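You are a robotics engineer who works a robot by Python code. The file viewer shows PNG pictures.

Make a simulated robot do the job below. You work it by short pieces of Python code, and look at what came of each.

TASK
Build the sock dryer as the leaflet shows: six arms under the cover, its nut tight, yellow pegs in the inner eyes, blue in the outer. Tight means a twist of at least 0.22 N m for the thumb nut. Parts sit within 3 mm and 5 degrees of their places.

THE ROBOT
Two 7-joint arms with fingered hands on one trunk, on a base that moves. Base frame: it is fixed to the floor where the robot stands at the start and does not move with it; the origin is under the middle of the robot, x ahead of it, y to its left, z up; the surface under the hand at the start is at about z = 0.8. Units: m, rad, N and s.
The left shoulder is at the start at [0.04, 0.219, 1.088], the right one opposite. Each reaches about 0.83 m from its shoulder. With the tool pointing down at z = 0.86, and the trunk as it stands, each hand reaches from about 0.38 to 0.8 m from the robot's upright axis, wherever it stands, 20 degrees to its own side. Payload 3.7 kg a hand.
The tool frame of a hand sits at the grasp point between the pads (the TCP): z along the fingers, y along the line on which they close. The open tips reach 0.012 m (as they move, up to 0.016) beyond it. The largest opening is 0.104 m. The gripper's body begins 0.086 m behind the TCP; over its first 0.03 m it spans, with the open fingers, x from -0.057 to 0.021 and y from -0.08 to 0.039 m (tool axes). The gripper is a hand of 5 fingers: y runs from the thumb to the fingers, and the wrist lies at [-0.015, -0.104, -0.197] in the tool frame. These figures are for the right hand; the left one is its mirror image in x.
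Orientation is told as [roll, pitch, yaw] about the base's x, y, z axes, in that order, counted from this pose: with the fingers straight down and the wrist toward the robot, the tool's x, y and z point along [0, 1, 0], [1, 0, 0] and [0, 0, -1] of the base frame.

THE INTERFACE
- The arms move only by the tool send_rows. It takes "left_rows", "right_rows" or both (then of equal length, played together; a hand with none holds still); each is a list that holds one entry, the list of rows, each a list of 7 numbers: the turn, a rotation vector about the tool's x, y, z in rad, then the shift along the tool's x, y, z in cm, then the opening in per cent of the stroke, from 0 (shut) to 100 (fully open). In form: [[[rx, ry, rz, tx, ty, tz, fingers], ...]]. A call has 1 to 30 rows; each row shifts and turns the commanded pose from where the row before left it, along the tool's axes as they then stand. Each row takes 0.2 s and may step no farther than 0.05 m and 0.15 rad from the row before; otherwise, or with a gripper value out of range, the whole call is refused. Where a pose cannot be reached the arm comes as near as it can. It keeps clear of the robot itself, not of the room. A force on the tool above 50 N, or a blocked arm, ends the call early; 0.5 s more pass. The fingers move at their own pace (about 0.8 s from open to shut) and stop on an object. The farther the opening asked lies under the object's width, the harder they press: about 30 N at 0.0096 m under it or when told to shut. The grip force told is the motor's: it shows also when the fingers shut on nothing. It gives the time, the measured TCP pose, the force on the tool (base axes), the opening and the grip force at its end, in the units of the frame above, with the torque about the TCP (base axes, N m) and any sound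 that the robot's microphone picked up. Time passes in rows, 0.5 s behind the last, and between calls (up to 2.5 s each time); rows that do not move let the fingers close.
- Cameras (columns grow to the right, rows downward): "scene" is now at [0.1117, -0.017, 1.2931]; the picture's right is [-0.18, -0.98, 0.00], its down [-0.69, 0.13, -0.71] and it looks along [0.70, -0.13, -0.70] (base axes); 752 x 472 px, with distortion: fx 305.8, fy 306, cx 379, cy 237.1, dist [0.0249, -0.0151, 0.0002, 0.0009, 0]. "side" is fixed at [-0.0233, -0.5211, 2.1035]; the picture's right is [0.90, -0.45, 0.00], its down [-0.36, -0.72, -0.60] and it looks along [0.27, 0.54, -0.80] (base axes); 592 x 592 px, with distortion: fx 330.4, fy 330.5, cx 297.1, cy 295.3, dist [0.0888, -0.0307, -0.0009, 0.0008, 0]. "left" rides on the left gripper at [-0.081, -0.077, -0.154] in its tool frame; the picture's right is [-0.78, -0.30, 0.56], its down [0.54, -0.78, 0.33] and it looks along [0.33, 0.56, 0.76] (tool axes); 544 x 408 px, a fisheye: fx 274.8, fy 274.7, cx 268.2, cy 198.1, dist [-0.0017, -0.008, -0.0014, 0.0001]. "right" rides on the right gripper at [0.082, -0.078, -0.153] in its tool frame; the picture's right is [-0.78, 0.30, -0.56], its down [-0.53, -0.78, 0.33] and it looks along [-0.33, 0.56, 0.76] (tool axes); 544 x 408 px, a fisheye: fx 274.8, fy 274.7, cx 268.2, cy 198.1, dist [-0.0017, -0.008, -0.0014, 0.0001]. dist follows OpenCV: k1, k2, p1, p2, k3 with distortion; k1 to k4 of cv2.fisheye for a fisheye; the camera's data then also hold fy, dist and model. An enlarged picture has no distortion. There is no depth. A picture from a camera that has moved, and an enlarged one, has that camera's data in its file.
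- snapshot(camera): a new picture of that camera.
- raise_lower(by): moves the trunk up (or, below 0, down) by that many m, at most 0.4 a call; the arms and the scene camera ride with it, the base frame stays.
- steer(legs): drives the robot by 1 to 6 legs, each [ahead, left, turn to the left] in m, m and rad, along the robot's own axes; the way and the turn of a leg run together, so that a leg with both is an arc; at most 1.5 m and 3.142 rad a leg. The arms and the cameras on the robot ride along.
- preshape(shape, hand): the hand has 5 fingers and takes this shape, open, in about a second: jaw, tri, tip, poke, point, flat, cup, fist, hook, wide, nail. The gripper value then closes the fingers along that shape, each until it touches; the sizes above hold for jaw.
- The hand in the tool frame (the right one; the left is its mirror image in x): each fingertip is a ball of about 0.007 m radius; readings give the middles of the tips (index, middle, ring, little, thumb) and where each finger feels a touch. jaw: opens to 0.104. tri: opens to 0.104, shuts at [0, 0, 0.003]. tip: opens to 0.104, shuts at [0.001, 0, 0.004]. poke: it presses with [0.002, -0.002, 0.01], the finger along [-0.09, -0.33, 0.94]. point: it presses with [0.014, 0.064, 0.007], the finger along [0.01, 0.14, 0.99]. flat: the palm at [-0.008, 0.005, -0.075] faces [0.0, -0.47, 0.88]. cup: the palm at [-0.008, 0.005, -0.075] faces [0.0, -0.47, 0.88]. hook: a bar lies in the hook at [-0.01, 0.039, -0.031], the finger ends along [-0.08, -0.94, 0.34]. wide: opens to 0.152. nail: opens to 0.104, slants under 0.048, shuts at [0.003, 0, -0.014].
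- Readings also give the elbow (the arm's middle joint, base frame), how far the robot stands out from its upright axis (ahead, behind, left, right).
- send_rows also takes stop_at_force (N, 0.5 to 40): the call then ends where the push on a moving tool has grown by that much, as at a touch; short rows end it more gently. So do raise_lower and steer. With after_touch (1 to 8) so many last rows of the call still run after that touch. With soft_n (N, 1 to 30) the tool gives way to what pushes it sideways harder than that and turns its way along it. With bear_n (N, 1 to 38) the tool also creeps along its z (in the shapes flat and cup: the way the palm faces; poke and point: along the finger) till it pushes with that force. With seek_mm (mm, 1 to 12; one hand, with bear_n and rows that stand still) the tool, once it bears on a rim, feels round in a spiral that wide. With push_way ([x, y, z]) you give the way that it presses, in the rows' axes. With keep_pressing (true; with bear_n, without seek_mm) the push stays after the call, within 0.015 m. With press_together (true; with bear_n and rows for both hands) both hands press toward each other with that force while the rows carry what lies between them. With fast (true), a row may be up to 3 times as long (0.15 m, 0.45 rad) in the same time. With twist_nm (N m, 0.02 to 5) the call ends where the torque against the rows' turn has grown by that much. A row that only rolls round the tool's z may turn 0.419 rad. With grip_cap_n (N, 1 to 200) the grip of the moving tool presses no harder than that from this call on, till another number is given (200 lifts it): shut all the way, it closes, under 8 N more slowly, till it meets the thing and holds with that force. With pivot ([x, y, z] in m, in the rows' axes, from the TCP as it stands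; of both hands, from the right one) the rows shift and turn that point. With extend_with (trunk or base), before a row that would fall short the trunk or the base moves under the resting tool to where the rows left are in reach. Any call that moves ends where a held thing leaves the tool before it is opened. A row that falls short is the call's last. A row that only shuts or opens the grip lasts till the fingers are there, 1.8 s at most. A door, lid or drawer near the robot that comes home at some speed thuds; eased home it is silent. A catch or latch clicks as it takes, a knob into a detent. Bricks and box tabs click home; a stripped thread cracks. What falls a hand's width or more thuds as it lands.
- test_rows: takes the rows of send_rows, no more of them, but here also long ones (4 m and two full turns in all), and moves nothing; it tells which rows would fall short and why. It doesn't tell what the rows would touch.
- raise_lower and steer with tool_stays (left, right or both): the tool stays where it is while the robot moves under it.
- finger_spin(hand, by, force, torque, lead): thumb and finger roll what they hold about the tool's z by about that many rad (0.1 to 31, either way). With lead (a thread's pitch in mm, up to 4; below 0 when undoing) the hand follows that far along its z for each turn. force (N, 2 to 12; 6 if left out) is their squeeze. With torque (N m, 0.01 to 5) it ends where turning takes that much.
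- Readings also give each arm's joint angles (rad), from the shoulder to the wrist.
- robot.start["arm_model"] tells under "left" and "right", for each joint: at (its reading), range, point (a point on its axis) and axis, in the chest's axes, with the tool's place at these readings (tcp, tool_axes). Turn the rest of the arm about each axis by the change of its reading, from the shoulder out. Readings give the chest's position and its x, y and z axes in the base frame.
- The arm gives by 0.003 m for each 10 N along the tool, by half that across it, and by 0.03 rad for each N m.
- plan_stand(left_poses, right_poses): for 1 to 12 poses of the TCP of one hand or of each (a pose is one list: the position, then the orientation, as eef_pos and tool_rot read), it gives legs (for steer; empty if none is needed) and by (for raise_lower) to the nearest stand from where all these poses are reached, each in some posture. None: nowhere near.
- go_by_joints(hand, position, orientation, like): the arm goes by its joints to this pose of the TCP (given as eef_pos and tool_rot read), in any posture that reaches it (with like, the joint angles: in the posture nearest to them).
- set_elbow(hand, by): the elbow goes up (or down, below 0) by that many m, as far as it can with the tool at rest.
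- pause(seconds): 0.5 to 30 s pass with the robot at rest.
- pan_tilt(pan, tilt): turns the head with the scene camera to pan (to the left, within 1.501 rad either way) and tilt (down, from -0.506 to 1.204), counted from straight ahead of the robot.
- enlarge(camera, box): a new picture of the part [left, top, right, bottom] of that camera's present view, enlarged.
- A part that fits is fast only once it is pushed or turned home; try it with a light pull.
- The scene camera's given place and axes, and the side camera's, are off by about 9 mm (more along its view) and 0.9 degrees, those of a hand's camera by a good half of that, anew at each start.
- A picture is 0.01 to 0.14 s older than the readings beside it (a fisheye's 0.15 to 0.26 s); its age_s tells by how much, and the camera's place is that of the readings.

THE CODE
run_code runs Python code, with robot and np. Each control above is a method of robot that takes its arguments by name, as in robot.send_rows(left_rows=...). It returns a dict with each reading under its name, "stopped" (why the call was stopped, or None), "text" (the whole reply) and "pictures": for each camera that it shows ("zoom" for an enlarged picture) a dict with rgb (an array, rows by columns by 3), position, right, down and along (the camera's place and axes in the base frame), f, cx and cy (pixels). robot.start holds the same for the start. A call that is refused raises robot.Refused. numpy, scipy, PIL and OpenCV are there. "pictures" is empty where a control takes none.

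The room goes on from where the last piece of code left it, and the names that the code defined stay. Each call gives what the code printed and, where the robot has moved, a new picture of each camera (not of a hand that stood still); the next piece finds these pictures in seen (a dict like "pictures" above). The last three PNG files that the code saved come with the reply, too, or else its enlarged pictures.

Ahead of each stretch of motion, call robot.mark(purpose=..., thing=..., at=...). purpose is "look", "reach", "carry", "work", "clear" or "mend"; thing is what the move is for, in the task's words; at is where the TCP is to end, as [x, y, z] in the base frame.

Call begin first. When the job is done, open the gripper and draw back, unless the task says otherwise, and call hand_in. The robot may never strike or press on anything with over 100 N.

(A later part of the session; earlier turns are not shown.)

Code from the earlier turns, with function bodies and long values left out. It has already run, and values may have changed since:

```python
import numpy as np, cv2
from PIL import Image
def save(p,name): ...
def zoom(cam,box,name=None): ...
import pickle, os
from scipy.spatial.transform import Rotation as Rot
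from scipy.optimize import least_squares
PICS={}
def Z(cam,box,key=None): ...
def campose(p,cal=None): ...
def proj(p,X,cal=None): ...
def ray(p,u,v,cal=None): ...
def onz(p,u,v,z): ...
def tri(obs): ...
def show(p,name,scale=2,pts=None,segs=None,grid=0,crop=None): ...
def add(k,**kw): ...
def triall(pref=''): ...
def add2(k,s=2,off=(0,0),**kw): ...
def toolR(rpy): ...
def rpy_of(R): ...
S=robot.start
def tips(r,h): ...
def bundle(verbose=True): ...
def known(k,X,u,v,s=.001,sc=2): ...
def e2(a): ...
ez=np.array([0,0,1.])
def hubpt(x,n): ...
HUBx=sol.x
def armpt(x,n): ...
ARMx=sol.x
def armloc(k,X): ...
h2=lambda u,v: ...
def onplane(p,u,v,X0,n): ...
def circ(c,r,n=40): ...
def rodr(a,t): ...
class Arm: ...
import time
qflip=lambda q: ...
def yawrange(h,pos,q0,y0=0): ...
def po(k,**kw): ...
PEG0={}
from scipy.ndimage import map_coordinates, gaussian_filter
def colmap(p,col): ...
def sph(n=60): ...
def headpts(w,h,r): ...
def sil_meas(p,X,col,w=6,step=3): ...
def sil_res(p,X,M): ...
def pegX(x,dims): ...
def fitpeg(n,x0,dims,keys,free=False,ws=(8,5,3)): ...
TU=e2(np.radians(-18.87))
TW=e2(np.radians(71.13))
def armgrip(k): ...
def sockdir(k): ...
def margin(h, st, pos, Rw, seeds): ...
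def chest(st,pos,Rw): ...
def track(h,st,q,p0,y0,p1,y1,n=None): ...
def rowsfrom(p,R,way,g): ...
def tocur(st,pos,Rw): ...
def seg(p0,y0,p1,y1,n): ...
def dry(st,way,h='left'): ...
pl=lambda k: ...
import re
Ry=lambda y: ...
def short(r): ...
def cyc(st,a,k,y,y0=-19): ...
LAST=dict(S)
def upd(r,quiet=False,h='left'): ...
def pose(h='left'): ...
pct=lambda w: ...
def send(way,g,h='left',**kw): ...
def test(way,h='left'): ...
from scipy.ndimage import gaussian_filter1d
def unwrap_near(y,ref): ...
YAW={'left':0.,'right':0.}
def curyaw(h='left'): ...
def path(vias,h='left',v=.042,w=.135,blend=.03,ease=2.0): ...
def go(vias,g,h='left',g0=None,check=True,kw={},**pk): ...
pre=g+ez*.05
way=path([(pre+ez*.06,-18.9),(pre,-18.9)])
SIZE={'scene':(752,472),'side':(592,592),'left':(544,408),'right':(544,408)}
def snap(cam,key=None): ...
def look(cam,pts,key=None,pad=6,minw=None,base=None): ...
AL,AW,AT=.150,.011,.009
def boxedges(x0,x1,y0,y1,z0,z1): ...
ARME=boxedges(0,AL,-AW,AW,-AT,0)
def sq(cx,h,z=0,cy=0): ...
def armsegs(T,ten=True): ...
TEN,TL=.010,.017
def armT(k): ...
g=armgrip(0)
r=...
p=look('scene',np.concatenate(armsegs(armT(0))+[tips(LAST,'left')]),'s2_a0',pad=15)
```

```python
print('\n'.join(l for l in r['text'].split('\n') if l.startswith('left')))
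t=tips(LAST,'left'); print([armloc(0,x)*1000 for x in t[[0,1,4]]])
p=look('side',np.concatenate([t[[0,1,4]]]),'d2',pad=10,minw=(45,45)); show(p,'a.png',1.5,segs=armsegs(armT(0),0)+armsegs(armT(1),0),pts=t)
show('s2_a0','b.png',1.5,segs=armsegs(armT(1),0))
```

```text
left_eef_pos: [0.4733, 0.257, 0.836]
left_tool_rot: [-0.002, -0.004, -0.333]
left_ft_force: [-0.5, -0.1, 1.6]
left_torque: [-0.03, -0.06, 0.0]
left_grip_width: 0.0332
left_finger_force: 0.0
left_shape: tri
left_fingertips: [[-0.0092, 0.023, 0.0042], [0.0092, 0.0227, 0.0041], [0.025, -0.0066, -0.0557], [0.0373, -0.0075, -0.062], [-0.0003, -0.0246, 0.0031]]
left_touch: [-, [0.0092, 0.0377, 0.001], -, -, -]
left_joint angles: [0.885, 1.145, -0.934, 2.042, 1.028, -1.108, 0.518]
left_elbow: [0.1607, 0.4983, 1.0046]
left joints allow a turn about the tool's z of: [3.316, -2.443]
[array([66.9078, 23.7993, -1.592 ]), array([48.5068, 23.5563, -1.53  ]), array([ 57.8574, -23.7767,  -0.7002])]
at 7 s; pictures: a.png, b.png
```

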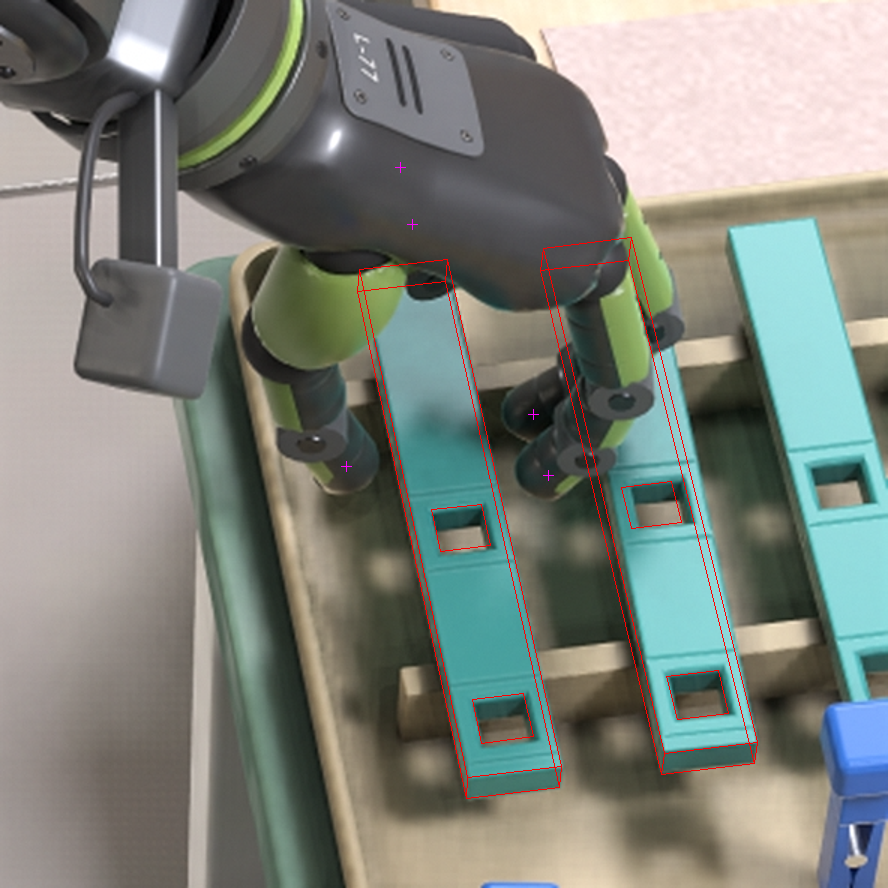

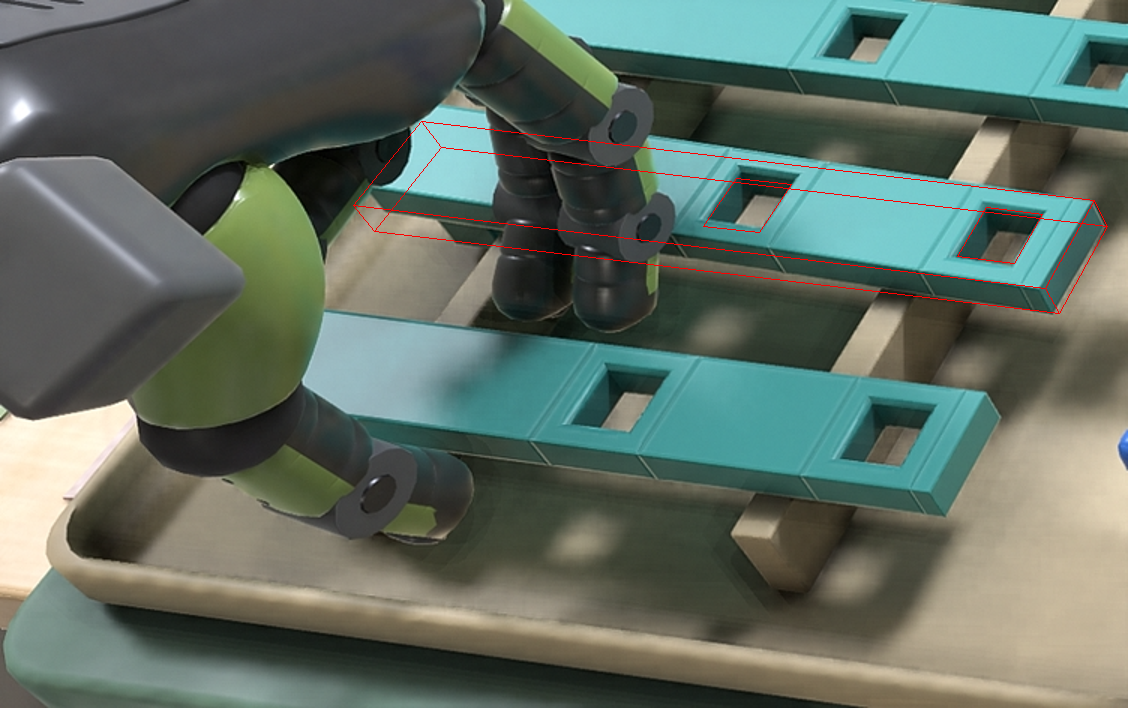

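```python
r=upd(robot.send_rows(left_rows=[[[0,0,0,0,-.1,0,pct(.027)],[0,0,0,0,0,0,pct(.027)],[0,0,0,0,0,.22,pct(.027)],[0,0,0,0,0,0,pct(.027)],[0,0,0,0,0,0,pct(.008)]]],grip_cap_n=20))
def fing(r,h='left'): print([l for l in r['text'].split('\n') if l.startswith(h+'_touch') or l.startswith(h+'_fingertips')])
fing(r)
p=look('left',np.concatenate(armsegs(armT(0))),'l3_a0')
show(p,'a.png',1.5,segs=armsegs(armT(0),0),pts=tips(LAST,'left'))
```

```text
t 8.7 left [0.472  0.2576 0.8348] [ -0.2   0.1 -19.1] F [0.1, 0.2, -0.5] T [-0.03, 0.0, 0.02] w 0.0201 g 20.0 stop None ["left joints allow a turn about the tool's z of: [3.316, -2.443]"]
['left_fingertips: [[-0.0079, 0.0161, 0.0029], [0.0086, 0.0165, 0.003], [0.0249, -0.0045, -0.0635], [0.0364, -0.0058, -0.069], [0.0, -0.0155, 0.0026]]', 'left_touch: [[-0.008, 0.0117, 0.0019], [0.0085, 0.0112, 0.0036], -, -, [0.0006, -0.0099, 0.002]]']
at 9 s; pictures: scene, left, side, a.png
```

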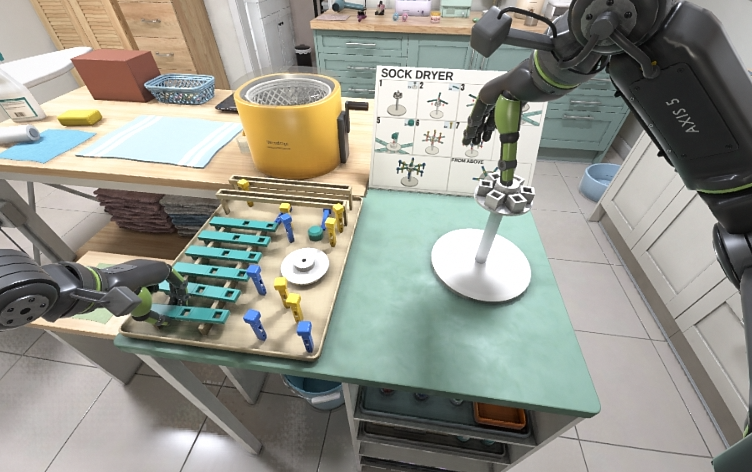

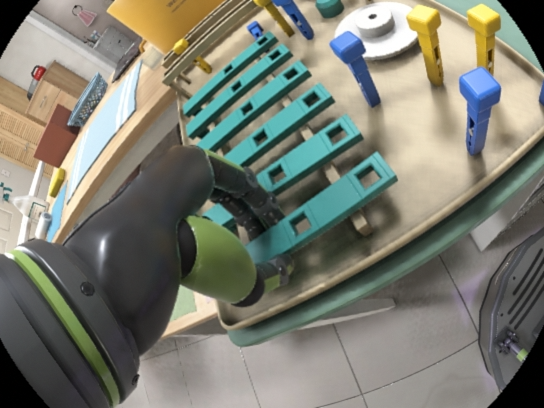

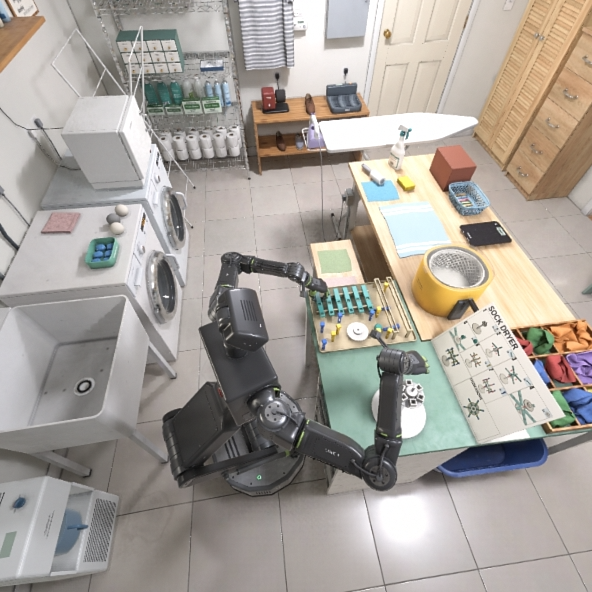

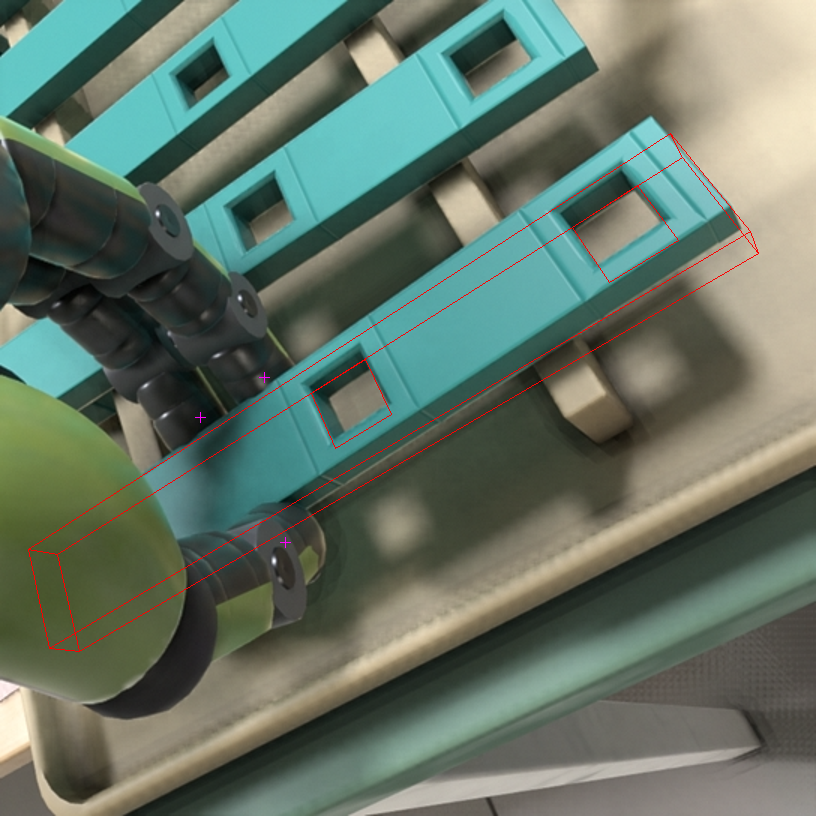

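```python
robot.mark(purpose="carry",thing="arm",at=[float(v) for v in pl(3)])
p0,_=pose()
r=go([(p0+ez*.11,-19.0)],pct(.008),v=.025); fing(r)
def tocur(st,pos,Rw):
    p,R=chest(st,pos,Rw); C=np.array(LAST['chest axes']).T
    Rz=Rot.from_euler('z',LAST['robot x, y, heading'][2]).as_matrix()
    return Rz@p+np.array(LAST['chest position']),Rz@R
def dry(st,way,h='left'):
    W=[tocur(st,*w) for w in way]; p,R=pose(h)
    return robot.test_rows(**{h+'_rows':[rowsfrom(p,R,W,50)]})
for hd,w in[(-45,-.14),(-41,-.14),(-45,-.11)]:
    st=np.r_[(TW*w+TU*.025)[:2],np.radians(hd),1.225]; print(hd,w)
    for a,k,y in[(3,0,93),(1,1,-207),(5,2,-147)]: print('  ',a,k,y,cyc(st,a,k,y))
    for P_,y in[(PEG0['Y6'],-45),(PEG0['Y6'],0),(PEG0['Y6'],45),(np.array([.67,.1,.815]),71),(np.array([.67,0,.815]),71),(PEG0['B3'],20)]:
        print('  ',P_,y,short(dry(st,[(np.array([.55,0,.95]),Ry(-19)),(P_+ez*.1,Ry(y)),(P_,Ry(y))])))
```

```text
t 10.4 left [0.4715 0.2584 0.9441] [ -0.2   0.1 -19.1] F [-0.2, -0.5, -0.8] T [0.04, -0.01, 0.01] w 0.0193 g 19.9 stop None ["left joints allow a turn about the tool's z of: [3.316, -2.793]"]
['left_fingertips: [[-0.0079, 0.0161, 0.0029], [0.0074, 0.016, 0.0024], [0.025, -0.0048, -0.0654], [0.0355, -0.0062, -0.0702], [0.0, -0.0155, 0.0026]]', 'left_touch: [[-0.008, 0.0128, 0.0032], [0.008, 0.0108, 0.0026], -, -, [0.0, -0.0102, 0.0015]]']
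-45 -0.14
   3 0 93 ok
   1 1 -207 ok
   5 2 -147 ok
   [0.785 0.167 0.877] -45 row 2, 3 (row 2: the arm is stretched; short by 0.008 m and 0.017 rad; no clear posture reaches the last pose 
   [0.785 0.167 0.877] 0 ok
   [0.785 0.167 0.877] 45 ok
   [0.67  0.1   0.815] 71 ok
   [0.67  0.    0.815] 71 ok
   [0.3751 0.0358 0.8757] 20 row 2, 3 (row 2: joint 4 at its end ; short by 0.107 m and 0.419 rad; the last pose is in reach with the trunk
-41 -0.14
   3 0 93 ok
   1 1 -207 ok
   5 2 -147 ok
   [0.785 0.167 0.877] -45 row 2, 3 (row 2: the arm is stretched; short by 0.011 m and 0.017 rad; no clear posture reaches the last pose 
   [0.785 0.167 0.877] 0 ok
   [0.785 0.167 0.877] 45 ok
   [0.67  0.1   0.815] 71 ok
   [0.67  0.    0.815] 71 ok
   [0.3751 0.0358 0.8757] 20 row 2, 3 (row 2: joint 4 at its end ; short by 0.101 m and 0.384 rad; the last pose is in reach with the trunk
-45 -0.11
   3 0 93 ok
   1 1 -207 ok
   5 2 -147 ok
   [0.785 0.167 0.877] -45 row 3 (row 3: the arm is stretched; short by 0.013 m and 0.0 rad; the last pose is in reach with the trunk mov
   [0.785 0.167 0.877] 0 ok
   [0.785 0.167 0.877] 45 ok
   [0.67  0.1   0.815] 71 ok
   [0.67  0.    0.815] 71 ok
   [0.3751 0.0358 0.8757] 20 row 2, 3 (row 2: joint 4 at its end ; short by 0.12 m and 0.436 rad; the last pose is in reach with the trunk
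at 10 s; pictures: scene, left, side
```

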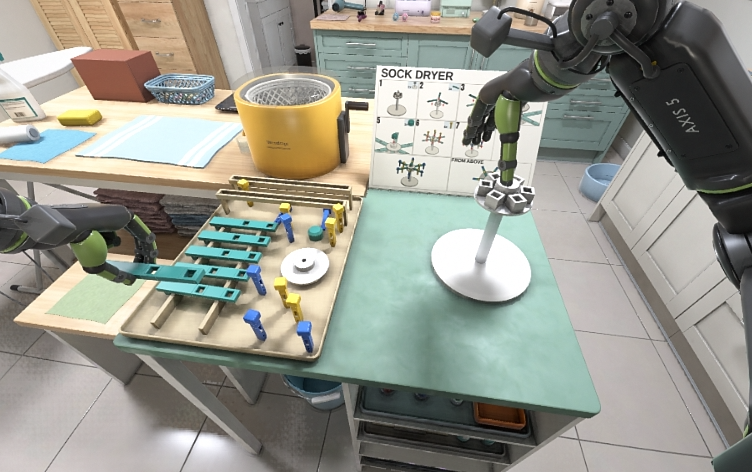

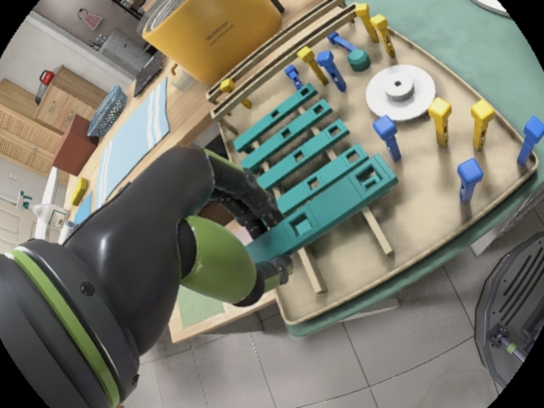

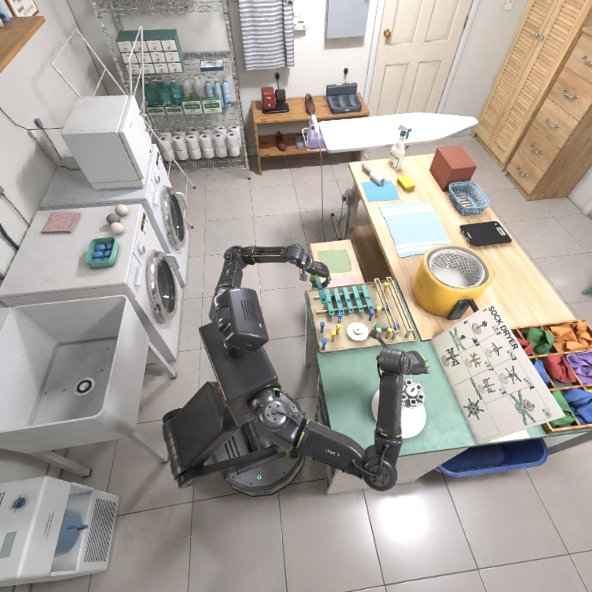

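```python
def smooth(p):
    if '_s' not in p: p['_s']=gaussian_filter(p['rgb'].astype(np.float32),(.7,.7,0))
    return p['_s']
def samp(p,Q):
    im=smooth(p); sh=Q.shape[:-1]; Q=Q.reshape(-1,2)
    return np.stack([map_coordinates(im[...,c],[Q[:,1],Q[:,0]],order=1,mode='nearest') for c in range(3)],-1).reshape(*sh,3)
def iscol(c,col):
    R,G,B=c[...,0],c[...,1],c[...,2]
    if col=='T': return (G>R*1.25+3)&(B>R*1.15+3)&(B>G*.8)&(B<G*1.25)
    if col=='Y': return (R>B*1.55+12)&(G>B*1.3+8)&(R>G*.97)
    if col=='B': return (B>R*1.45+10)&(B>G*1.15+5)
    if col=='W': return (c.min(-1)>70)&(c.max(-1)-c.min(-1)<.16*c.max(-1))
def edgemeas(p,T,E,col,w,step=7,thr=7):
    """E: (a,b,n1,n2) in the part's frame. Returns rows: Xa,Xb (part frame), measured u,v."""
    c,R=T; cam=campose(p)[0]; Hh,W=p['rgb'].shape[:2]; out=[]
    ss=np.arange(-w-4,w+4.1,.5)
    for e in E:
        a,b,n1,n2=e[:4]; A,B=R@a+c,R@b+c; v=cam-(A+B)/2; v/=np.linalg.norm(v); f1,f2=(R@n1)@v,(R@n2)@v
        if max(f1,f2)<.08: continue
        ua,ub=proj(p,np.array([A,B])); L=np.linalg.norm(ub-ua)
        if L<10: continue
        t=(ub-ua)/L; n=np.array([t[1],-t[0]]); inn=proj(p,(A+B)/2-.001*(R@(n2 if f1>f2 else n1)))[0]-proj(p,(A+B)/2)[0]
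        if inn@n>0: n=-n
        crease=min(f1,f2)>0
        if crease and min(f1,f2)<.15: continue
        k=max(2,int(L/step)); s=(np.arange(k)+.5)/k*.86+.07; q=ua+s[:,None]*(ub-ua)
        ok=(q[:,0]>w+5)&(q[:,0]<W-w-6)&(q[:,1]>w+5)&(q[:,1]<Hh-w-6); q=q[ok]
        if not len(q): continue
        V=sum(samp(p,q[:,None]+ss[None,:,None]*n+t*o) for o in(-1.5,0,1.5))/3
        G=np.linalg.norm(V[:,6:]-V[:,:-6],axis=-1)/np.sqrt(3); sm=ss[3:-3]
        for j in range(len(q)):
            g=G[j]; cand=[i for i in range(5,len(g)-5) if g[i]>=g[i-1] and g[i]>g[i+1] and g[i]>thr and iscol(V[j,max(i+3-7,0)],col) and (not crease or iscol(V[j,min(i+3+7,len(ss)-1)],col) or col=='W')]
            if col=='W': cand=[i for i in cand if V[j,i].sum()>V[j,i+6].sum()]
            if not cand: continue
            i=max(cand,key=lambda i:g[i]*np.exp(-.5*(sm[i]/(w*.8))**2)); d=(g[i-1]-g[i+1])/(2*(g[i-1]-2*g[i]+g[i+1])-1e-9)
            out.append(np.r_[a,b,q[j]+n*(sm[i]+.5*d)])
    return np.array(out).reshape(-1,8)
def edgeres(p,T,M,cal=None):
    c,R=T; ua=proj(p,M[:,:3]@R.T+c,cal); ub=proj(p,M[:,3:6]@R.T+c,cal); t=ub-ua; t/=np.linalg.norm(t,axis=1)[:,None]; d=M[:,6:]-ua
    return d[:,0]*t[:,1]-d[:,1]*t[:,0]
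def Tof(T,x): return T[0]+x[:3],Rot.from_rotvec(x[3:]).as_matrix()@T[1]
def fitpose(ps,T,E,col,ws=(14,8,4,3),prior=(.004,.004,.004,.06,.06,.08),verbose=True,wts=None):
    x=np.zeros(6); prior=np.array(prior); wts=wts or [1]*len(ps)
    for w in ws:
        Ms=[edgemeas(p,Tof(T,x),E,col,w) for p in ps]
        f=lambda x:np.concatenate([edgeres(p,Tof(T,x),M)*a for p,M,a in zip(ps,Ms,wts) if len(M)]+[x/prior*2])
        s=least_squares(f,x,loss='cauchy',f_scale=max(w/5,.7),x_scale=[.001]*3+[.02]*3); x=s.x
    if verbose: print(' fit',[(p['cam'],len(M),round(float(np.median(np.abs(edgeres(p,Tof(T,x),M)))),2) if len(M) else 0) for p,M in zip(ps,Ms)],'d',(x[:3]*1000).round(1),np.degrees(x[3:]).round(1))
    return Tof(T,x)
def holeedges(cx,h,z=0,cy=0):
    P_=sq(cx,h,z,cy); E=[]
    for a,b in zip(P_[:-1],P_[1:]):
        n=np.array([cx,cy,z])-(a+b)/2; E.append((a,b,np.array([0,0,1.]),n/np.linalg.norm(n)))
    return E
ARME2=ARME+holeedges(.08,.0061,-.0008)+holeedges(.135,.0061,-.0008)
def rel(Ta,Tb): return Ta[1].T@(Tb[0]-Ta[0]),Ta[1].T@Tb[1]
def mul(Ta,Tb): return Ta[0]+Ta[1]@Tb[0],Ta[1]@Tb[1]
def inv(T): return -T[1].T@T[0],T[1].T
def eul(R): return np.degrees(Rot.from_matrix(R).as_euler('xyz')).round(1)
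Tin=rel(PICS['l3_a0']['pose'],armT(0)); T=mul(pose(),Tin)
g=T[0]+T[1]@[.057,0,0]; Rz=Rot.from_euler('z',np.radians(2.5)).as_matrix(); T=(g+Rz@(T[0]-g),Rz@T[1])
X=np.concatenate(armsegs(T)); ps=[look(c,X,c+'_h0') for c in('left','scene','side')]
T=fitpose(ps,T,ARME2,'T'); print(T[0],eul(T[1]))
Tin=rel(pose(),T); print(Tin[0],eul(Tin[1]))
def montage(items,name,h=560):
    ims=[]
    for i,(p,kw) in enumerate(items):
        if isinstance(p,str): p=PICS[p]
        show(p,f'/tmp/m{i}.jpg',h/p['rgb'].shape[0],**kw); ims.append(Image.open(f'/tmp/m{i}.jpg').copy())
    M=Image.new('RGB',(sum(i.width for i in ims),h)); x=0
    for i in ims: M.paste(i,(x,0)); x+=i.width
    M.save(name)
montage([(p,dict(segs=armsegs(T))) for p in ps],'a.png')
```

```text
fit [('left', 192, 0.92), ('scene', 254, 0.15), ('side', 86, 1.79)] d [1.7 0.2 0.4] [ 1.3  1.  -0.2]
[0.49   0.3135 0.9432] [  -1.3    1.  -106.7]
[ 0.0582 -0.0005  0.0007] [178.7  -1.1 177.6]
at 10 s; pictures: none, as the robot has not moved
```

```python
print(os.getcwd(),[ (f,os.path.getsize(f)) for f in('a.png','b.png')])
montage([(p,dict(segs=armsegs(T))) for p in ps],'m.png')
```

```text
/workdir/runs/start0 [('a.png', 1198887), ('b.png', 799334)]
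at 10 s; pictures: none, as the robot has not moved
```

```python
montage([(p,dict(segs=armsegs(T))) for p in ps[:2]],'a.png',600)
show(ps[2],'b.png',1,segs=armsegs(T))
```

```text
at 10 s; pictures: a.png, b.png
```

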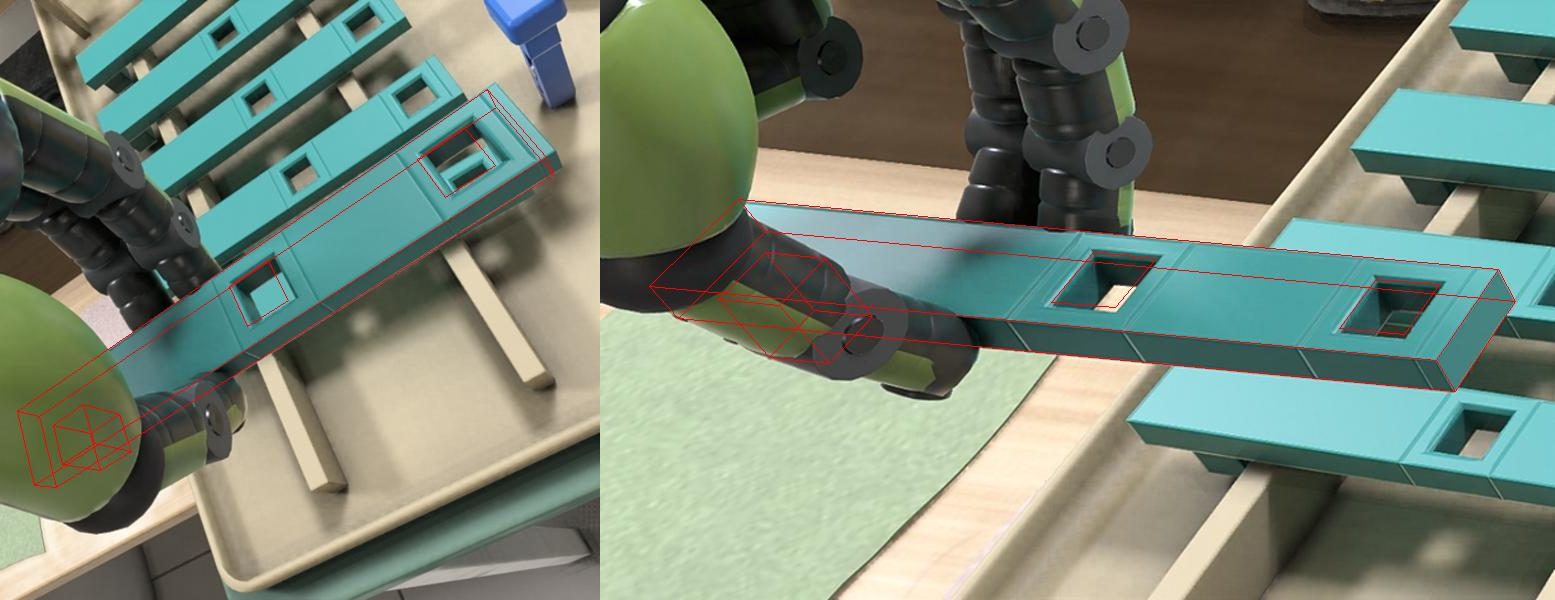

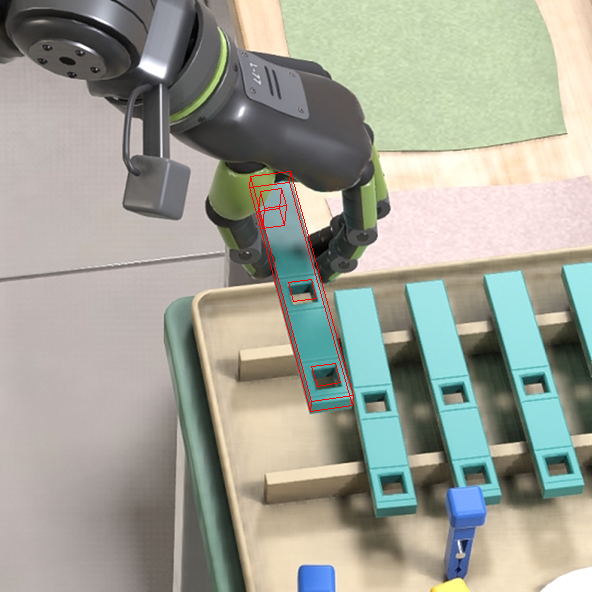

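```python
for p in ps:
    T1=fitpose([p],T,ARME2,'T',ws=(16,12,8,4,3)); a=rel(pose(),T1); print(p['cam'],a[0]*1000,eul(a[1]))
p=PICS['l3_a0']; T1=fitpose([p],mul(p['pose'],Tin),ARME2,'T',ws=(16,12,8,4,3)); a=rel(p['pose'],T1); print('before lift',a[0]*1000,eul(a[1]))
def multiE(Ts,E): return [(R@e[0]+c,R@e[1]+c,R@e[2],R@e[3]) for c,R in Ts for e in E]
I=(np.zeros(3),np.eye(3))
def camfit(p,E,col,ws=(8,4,3),c0=None):
    # how the known things seem shifted in this picture (turn about the camera's centre, then shift)
    c=campose(p)[0] if c0 is None else c0; E=[(e[0]-c,e[1]-c,e[2],e[3]) for e in E]
    return fitpose([p],(c,np.eye(3)),E,col,ws=ws,prior=(.002,.002,.002,.004,.004,.004))
look('left',np.concatenate([np.concatenate(armsegs(armT(k))) for k in(2,5)]),'l4_st')
for k in ['l_armnear','l_armfar','l1_a0','l2_a0','l3_a0','left_h0','l4_st','s_armnear','s_armfar','scene_h0','side_h0','d_tray']:
    print(k,end=''); camfit(PICS[k],multiE([armT(j) for j in((2,3,4,5) if k not in('l_armnear','l1_a0','s_armnear') else range(6))],ARME2),'T',c0=np.array([.58,.2,.83]))
```

```text
fit [('left', 220, 0.26)] d [-1.3 -1.5  1.4] [-0.9  1.6 -0.4]
left [56.336  -1.2812 -0.6634] [177.5   0.2 178. ]
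 fit [('scene', 255, 0.12)] d [-0.4  0.1  0.5] [ 0.2 -0.2  0.2]
scene [58.155  -0.9042  0.2448] [178.9  -1.3 177.4]
 fit [('side', 82, 0.17)] d [-0.5 -0.1 -1.1] [-0.1 -0.7 -0.1]
side [57.8564 -0.9737  1.8489] [179.4  -1.3 177.6]
 fit [('left', 219, 0.2)] d [ 1.8 -1.2 -3.5] [-1.6 -0.7 -0.3]
before lift [57.6112  1.5924  4.1893] [179.8   0.2 177.8]
l_armnear fit [('left', 551, 0.24)] d [0.8 0.4 0.2] [ 0.1 -0.3  0. ]
l_armfar fit [('left', 746, 0.3)] d [0.5 0.4 0.8] [-0.1  0.   0. ]
l1_a0 fit [('left', 699, 0.22)] d [-0.3 -0.1  0.7] [ 0.2 -0.2  0.2]
l2_a0 fit [('left', 130, 0.1)] d [1.9 0.6 0. ] [-0.2 -0.8  0. ]
l3_a0 fit [('left', 136, 0.14)] d [ 2.4  0.5 -0.7] [-0.1 -0.4  0. ]
left_h0 fit [('left', 418, 0.24)] d [0.1 0.1 3.4] [-0.1 -0.   0.3]
l4_st fit [('left', 704, 0.25)] d [0.  0.2 3.4] [-0.   0.   0.3]
s_armnear fit [('scene', 946, 0.35)] d [ 1.   0.8 -0.6] [ 0.  -0.3 -0. ]
s_armfar fit [('scene', 780, 0.25)] d [-0.6 -0.2  0.8] [-0.  -0.   0.1]
scene_h0 fit [('scene', 137, 0.34)] d [-0.1  0.2  0.3] [-0.  -0.2 -0. ]
side_h0 fit [('side', 169, 0.67)] d [ 1.5 -0.1 -0.3] [-0.6 -2.  -1.3]
d_tray fit [('side', 333, 0.22)] d [-1.1 -1.4  2.4] [-0.  -0.   0.1]
at 10 s; pictures: 131_zoom.png
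```

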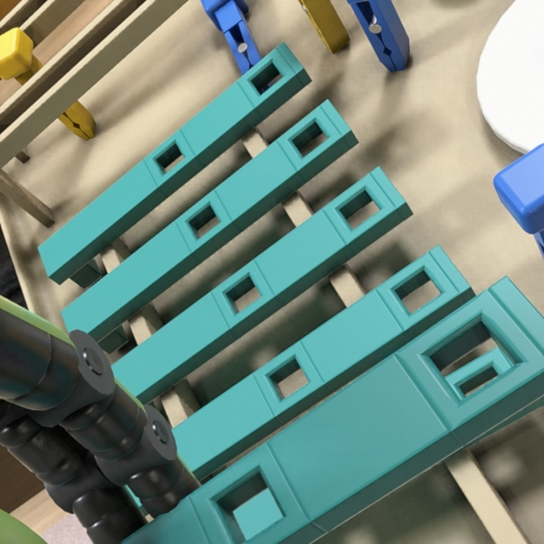

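```python
for k in ['l1_a0','l2_a0','l3_a0','left_h0','l4_st']:
    p=PICS[k]; Tc=(np.array(p['position']),np.stack([p['right'],p['down'],p['along']],1)); a=rel(p['pose'],Tc)
    print(k,p['pose'][0],a[0]*1000,eul(a[1]),p['f'],p['cx'],p['cy'],p['age_s'])
p=PICS['0left']; a=rel((np.array(S['left_eef_pos']),toolR(S['left_tool_rot'])),(np.array(p['position']),np.stack([p['right'],p['down'],p['along']],1))); print(a[0]*1000,eul(a[1]))
for k in ['l3_a0','left_h0']:
    p=PICS[k]; T1=fitpose([p],mul(p['pose'],Tin),ARME2,'T',ws=(16,12,8,4,3),prior=(.02,)*3+(.1,)*3); a=rel(campose(p),T1); print(k,a[0]*1000,eul(a[1]))
    PICS[k]['T1']=T1
montage([(PICS[k],dict(segs=armsegs(PICS[k]['T1'],0))) for k in ['l3_a0','left_h0']],'a.png',750)
for k in ['0scene','s1_a0','s2_a0','scene_h0']: print(PICS[k]['position'],PICS[k]['along'],PICS[k]['right'])
```

```text
l1_a0 [0.4727 0.2596 0.8855] [ -83.0235  -79.1971 -152.135 ] [  23.5  -34.  -159. ] 719.3 94.2 209.3 0.191
l2_a0 [0.4733 0.257  0.836 ] [ -80.4106  -77.7003 -154.6515] [  23.5  -33.7 -159. ] 670.5 145.5 191.5 0.193
l3_a0 [0.472  0.2576 0.8348] [ -80.6924  -76.4141 -151.9823] [  23.6  -33.8 -159.1] 665.4 152.4 197.9 0.183
left_h0 [0.4715 0.2584 0.9441] [ -82.0919  -76.7792 -153.2777] [  23.6  -33.7 -159.2] 684.6 157.1 194.6 0.205
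l4_st [0.4715 0.2584 0.9441] [ -82.0919  -76.7792 -153.2777] [  23.6  -33.7 -159.2] 843.7 146.6 423.5 0.205
[ -82.3537  -76.1076 -153.6658] [  23.5  -33.9 -158.9]
 fit [('left', 213, 0.22)] d [ 1.4 -1.3 -2.8] [-1.2 -0.7 -0.1]
l3_a0 [-38.5448  62.812  210.3842] [143.2  18.  -36.9]
 fit [('left', 219, 0.24)] d [-1.5 -1.4  1.8] [-0.7  1.6 -0.3]
left_h0 [-40.1435  63.6165 206.7096] [140.8  18.3 -36.6]
[ 0.1117 -0.017   1.2931] [ 0.7024 -0.1317 -0.6995] [-0.1842 -0.9829  0.0002]
[ 0.1113 -0.0165  1.2938] [ 0.7026 -0.132  -0.6992] [-0.1842 -0.9829  0.0005]
[ 0.111  -0.0167  1.2938] [ 0.7027 -0.1319 -0.6991] [-0.1842 -0.9829  0.0003]
[ 0.1114 -0.0166  1.2937] [ 0.7025 -0.1319 -0.6993] [-0.1842 -0.9829  0.0004]
at 10 s; pictures: a.png
```

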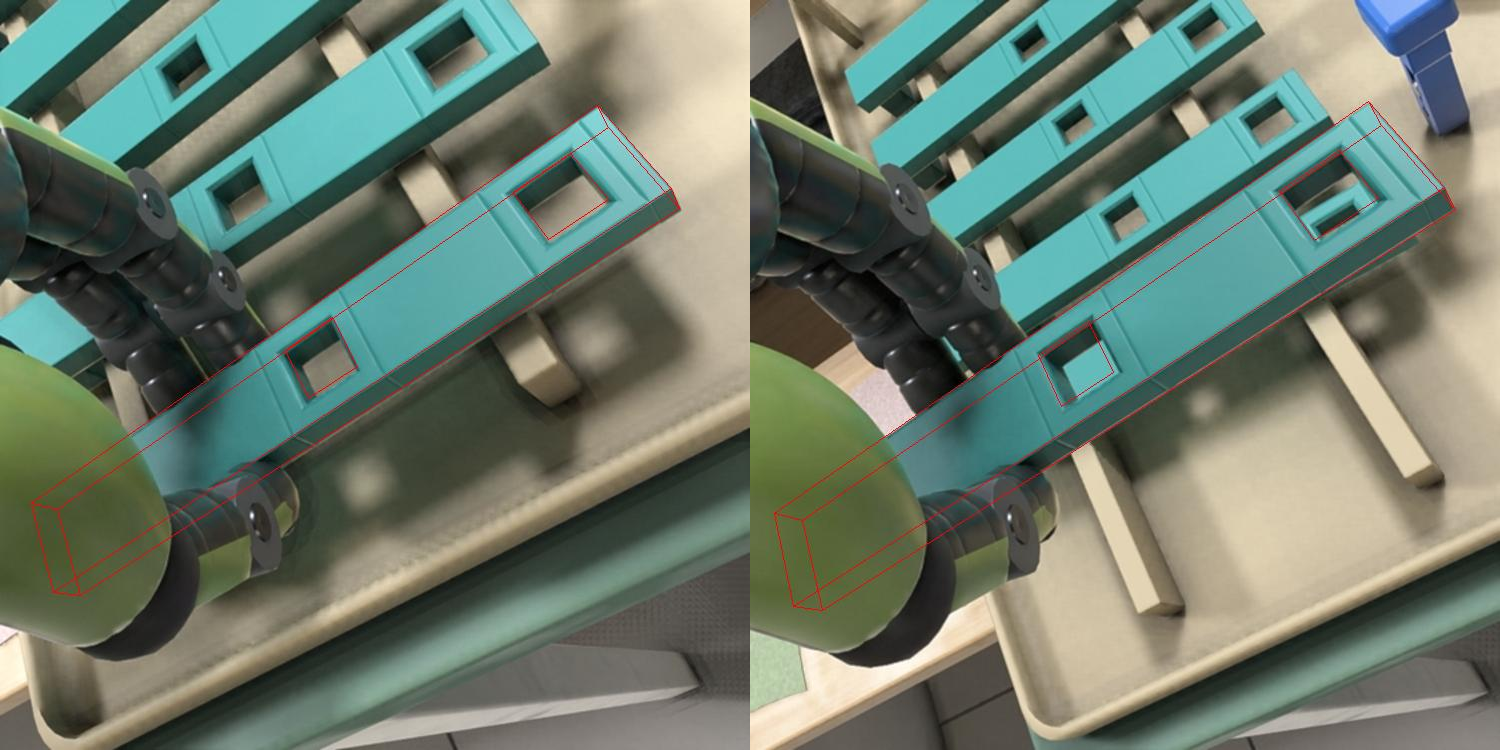

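```python
Tin0=(np.array([.0578,-.0009,.0005]),Rot.from_euler('xyz',[179,-.5,177.6],degrees=True).as_matrix())
st=np.r_[(TW*-.135+TU*.022)[:2],np.radians(-44)]
x,y,th=LAST['robot x, y, heading']; d=Rot.from_euler('z',-th).as_matrix()[:2,:2]@(st[:2]-[x,y]); print(d)
robot.mark(purpose="carry",thing="arm",at=[float(v) for v in pl(3)])
r=upd(robot.raise_lower(by=0.137))
assert r['left_eef_pos'][2]>1.07
r=upd(robot.steer(legs=[[float(d[0]),float(d[1]),0.],[0.,0.,float(st[2]-th)]])); YAW['left']=-63; YAW['right']=-44
print(r['robot x, y, heading'],r['chest position'],r['trunk travel left (down, up)'])
robot.mark(purpose="look",thing="hub and tray",at=[float(v) for v in r['left_eef_pos']])
r=upd(robot.pan_tilt(pan=0.85,tilt=0.79))
```

```text
[-0.0275 -0.1361]
t 12.7 left [0.4724 0.2579 1.0797] [ -0.2   0.1 -19.1] F [0.0, 0.1, 0.1] T [0.02, 0.01, 0.02] w 0.0193 g 20.4 stop None []
t 16.3 left [ 0.492  -0.2799  1.0796] [  0.    0.2 -63.3] F [-0.7, -0.3, -0.5] T [0.04, 0.0, 0.03] w 0.0192 g 19.7 stop None []
[-0.0306, -0.1328, -0.776] [-0.0252, -0.1364, 1.2239] [-0.461, 0.01]
t 17.9 left [ 0.4919 -0.2799  1.0797] [  0.    0.2 -63.3] F [0.3, 0.8, -0.3] T [-0.01, 0.04, 0.0] w 0.0192 g 19.4 stop None []
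at 18 s; pictures: scene, right, left, side
```

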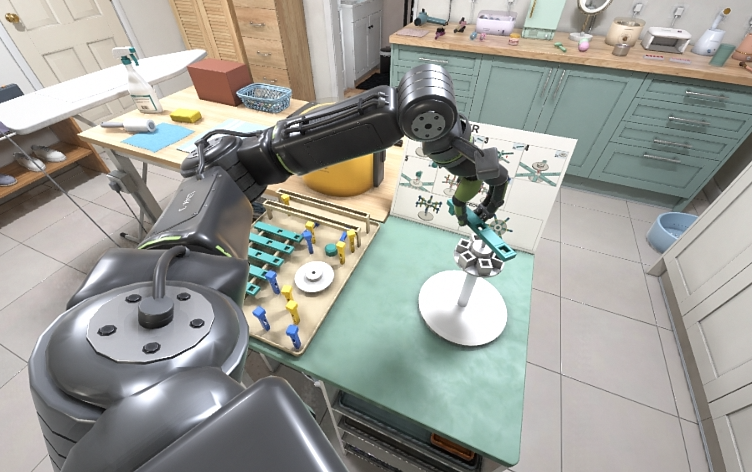

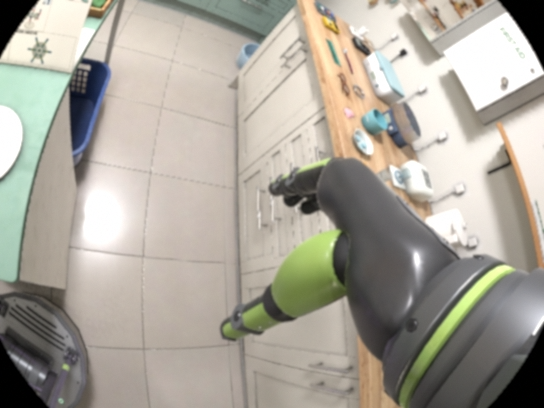

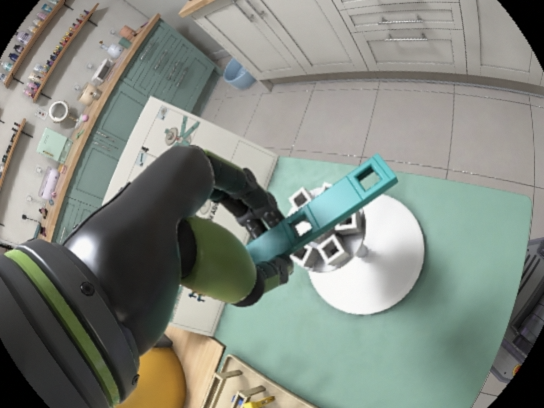

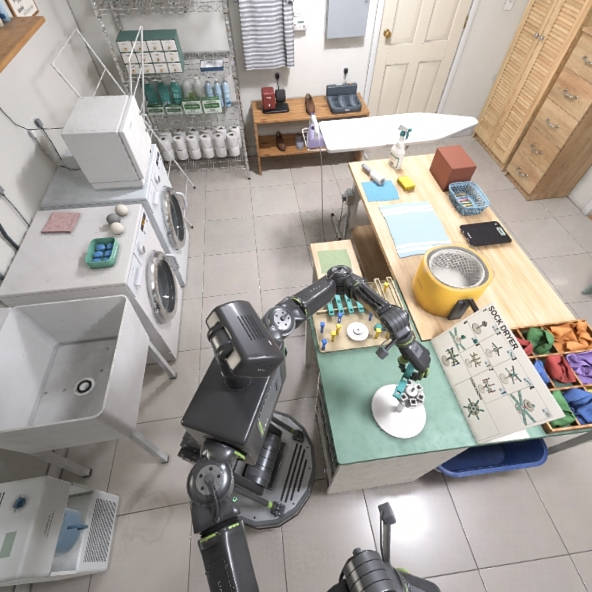

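```python
RS=.0332
Rzm=lambda a:Rot.from_euler('z',a).as_matrix()
def xf(E,T): c,R=T; return [(R@e[0]+c,R@e[1]+c,R@e[2],R@e[3]) for e in E]
def ringedges(r,z,n=24,up=1):
    P_=[r*e2(t)+ez*z for t in np.linspace(0,2*np.pi,n+1)]
    return [(a,b,ez*up,((a+b)*[1,1,0])/np.linalg.norm((a+b)[:2])) for a,b in zip(P_[:-1],P_[1:])]
def sockE(k):
    E=[e for e in boxedges(RS-.0105,RS+.0105,-.0105,.0105,-.019,0) if e[0][2]==0 and e[1][2]==0]+holeedges(RS,.0063,-.0012)
    return xf(E,(np.zeros(3),Rzm(k*np.pi/3)))
HUBE=sum([sockE(k) for k in range(6)],[])+ringedges(.0182,.0088,16)
HUBT=(HUBx[:3].copy(),Rzm(HUBx[3]))
def hubboxes(T): return [(mul(T,(np.zeros(3),Rzm(k*np.pi/3))),np.array([RS-.0105,-.0105,-.019]),np.array([RS+.0105,.0105,-.0025])) for k in range(6)]+[(mul(T,(np.zeros(3),Rzm(k*np.pi/8))),np.array([-.017,-.007,-.019]),np.array([.017,.007,.008])) for k in range(8)]+[(T,np.array([-.004,-.004,0]),np.array([.004,.004,.04]))]
def armboxes(T,m=.001): return [(T,np.array([-m,-AW-m,-AT-m]),np.array([AL+m,AW+m,m])),(T,np.array([TEN-.007,-.007,-AT-TL]),np.array([TEN+.007,.007,-AT]))]
def occluded(cam,X,boxes):
    occ=np.zeros(len(X),bool)
    for (c,R),lo,hi in boxes:
        o=(X-c)@R; d=(cam-X)@R; d/=np.linalg.norm(d,axis=1)[:,None]; d[np.abs(d)<1e-9]=1e-9
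        t1=(lo-o)/d; t2=(hi-o)/d; tn=np.minimum(t1,t2).max(1); tf=np.maximum(t1,t2).min(1)
        occ|=(tf>np.maximum(tn,0)+.001)&(tf>.002)
    return occ
def Mpts(p,T,M):
    c,R=T; A=M[:,:3]@R.T+c; B=M[:,3:6]@R.T+c; ua=proj(p,A); ub=proj(p,B); s=((M[:,6:]-ua)*(ub-ua)).sum(1)/((ub-ua)**2).sum(1); return A+s[:,None]*(B-A)
def withoff(p,o):
    q=dict(p); R=Rot.from_rotvec(o[3:]).as_matrix(); q['position']=np.array(p['position'])+o[:3]
    for k in('right','down','along'): q[k]=R@p[k]
    return q
SIGC={'left':(.0011,.003),'right':(.0011,.003),'scene':(.0008,.0015),'side':(.001,.0005)}
def joint(ps,objs,ws=(12,7,4,3),verbose=True):
    """objs: dicts T,E,col,prior(6),boxes(fn),self(bool). Cameras get small offsets. Returns poses, adjusted pictures, covariance."""
    for p in ps: smooth(p)
    no=len(objs); pri=np.concatenate([o['prior'] for o in objs]+[np.repeat(SIGC[p['cam']],3) for p in ps]); x=np.zeros(len(pri))
    st=lambda x:([Tof(o['T'],x[6*i:6*i+6]) for i,o in enumerate(objs)],[withoff(p,x[6*(no+j):6*(no+j)+6]) for j,p in enumerate(ps)])
    for w in ws:
        Ts,qs=st(x); Ms=[]
        for j,q in enumerate(qs):
            for i,o in enumerate(objs):
                if 'cams' in o and q['cam'] not in o['cams']: continue
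                M=edgemeas(q,Ts[i],o['E'],o['col'],w,step=o.get('step',7))
                if len(M):
                    bx=sum([b['boxes'](Ts[k]) for k,b in enumerate(objs) if 'boxes' in b and (k!=i or b.get('self'))],[])
                    M=M[~occluded(campose(q)[0],Mpts(q,Ts[i],M),bx)]
                if len(M)>3: Ms.append((i,j,M))
        fs=max(w/5,.7)
        def f(x):
            Ts,qs=st(x); r=np.concatenate([edgeres(qs[j],Ts[i],M) for i,j,M in Ms])
            return np.r_[np.sign(r)*fs*np.sqrt(np.log1p((r/fs)**2))/2.5,x/pri]
        s=least_squares(f,x,x_scale=pri,max_nfev=12); x=s.x
    Ts,qs=st(x); C=np.linalg.inv(s.jac.T@s.jac)
    if verbose:
        print(' ',[(objs[i]['col'],ps[j]['cam'],len(M),round(float(np.median(np.abs(edgeres(qs[j],Ts[i],M)))),2)) for i,j,M in Ms])
        if verbose>1: print('  d',[((x[6*i:6*i+3]*1000).round(1).tolist(),np.degrees(x[6*i+3:6*i+6]).round(2).tolist()) for i in range(no+len(ps))])
    return Ts,qs,C
def hubobj(T,pr=.0015): return dict(T=T,E=HUBE,col='W',prior=np.array([pr,pr,pr/2,.002,.002,pr*10]),boxes=hubboxes,self=True,step=5)
def armobj(T,pr=(.002,.002,.002,.03,.03,.04)): return dict(T=T,E=ARME2,col='T',prior=np.array(pr),boxes=armboxes)
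def hubsegs(T): return [np.array([e[0],e[1]])@T[1].T+T[0] for e in HUBE]
T=mul(pose(),Tin0); X=np.concatenate(armsegs(T)+hubsegs(HUBT)); ps=[look(c,X) for c in('left','scene','side')]
t0=time.time(); Ts,qs,C=joint(ps,[hubobj(HUBT,.003),armobj(T)],ws=(18,12,7,4,3),verbose=2); print(time.time()-t0)
print(Ts[0][0],eul(Ts[0][1])); a=rel(pose(),Ts[1]); print(a[0],eul(a[1]))
montage([(q,dict(segs=armsegs(Ts[1])+hubsegs(Ts[0]))) for q in qs[:2]],'a.png',620); show(qs[2],'b.png',1.3,segs=armsegs(Ts[1])+hubsegs(Ts[0]))
```

```text
[('W', 'left', 170, 0.17), ('T', 'left', 227, 0.5), ('W', 'scene', 243, 0.29), ('T', 'scene', 229, 0.47), ('W', 'side', 267, 0.2), ('T', 'side', 82, 0.22)]
  d [([0.8, 0.7, -0.6], [0.0, -0.02, -0.06]), ([-2.3, 0.1, 2.3], [0.76, -0.27, 0.27]), ([-0.8, -0.6, -0.5], [-0.08, -0.0, -0.09]), ([0.6, 0.1, -0.0], [0.0, -0.0, 0.03]), ([0.1, 0.2, 0.2], [0.0, -0.0, 0.0])]
4.91724967956543
[ 0.5015 -0.3186  0.9934] [-0.  -0.   2.9]
[ 0.0558 -0.002  -0.0018] [178.5  -1.1 177.3]
at 18 s; pictures: a.png, b.png
```

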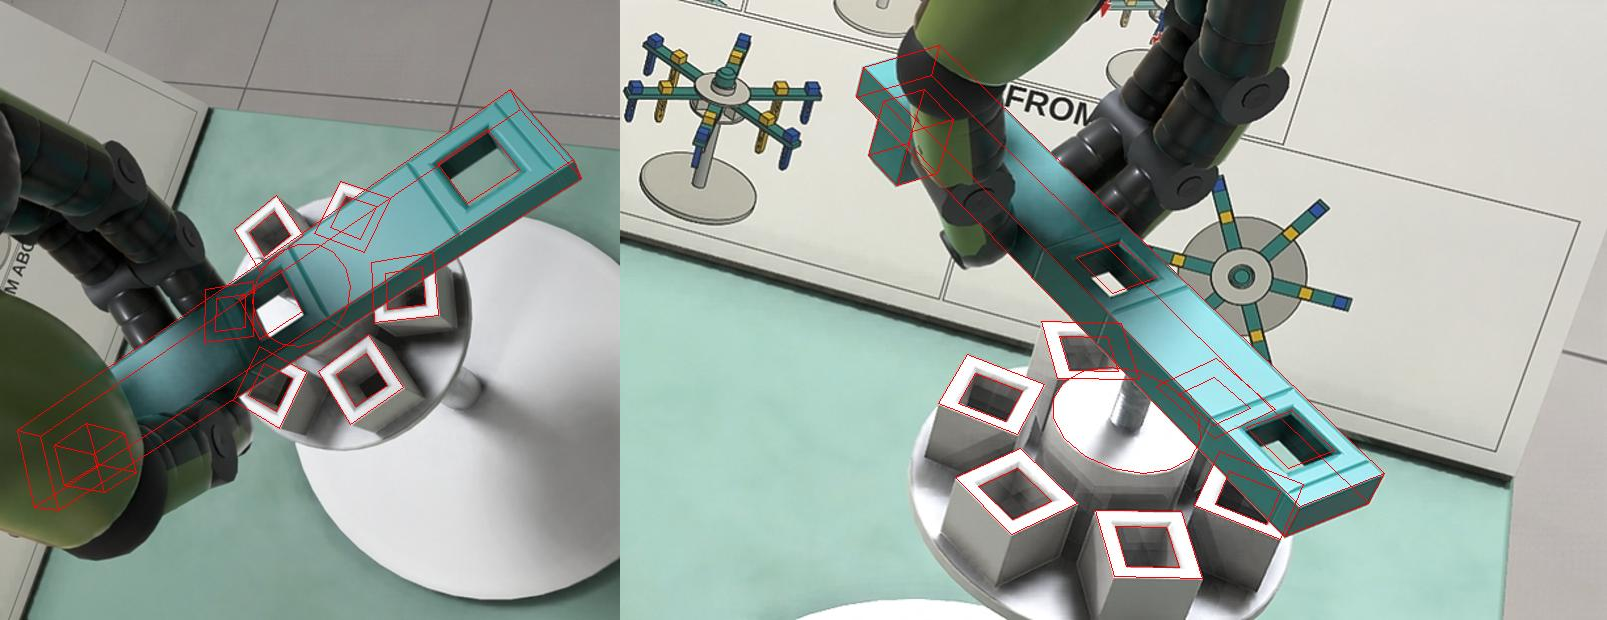

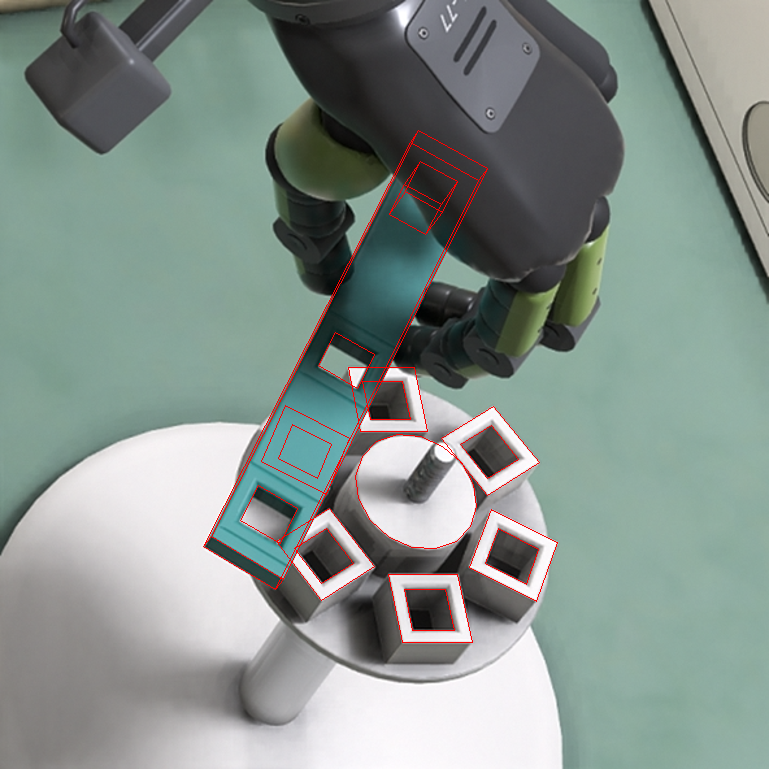

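```python
T=Ts[1]; q0=qs[1]
p=look('scene',[T[0]+T[1]@[.01,0,-.013]],minw=(56,35))
for k in('position','right','down','along'): p[k]=q0[k]
PICS['s_ten']=p
show(p,'a.png',1.5,grid=50); show(p,'b.png',1.5,segs=armsegs(T))
```

```text
at 18 s; pictures: a.png, b.png
```

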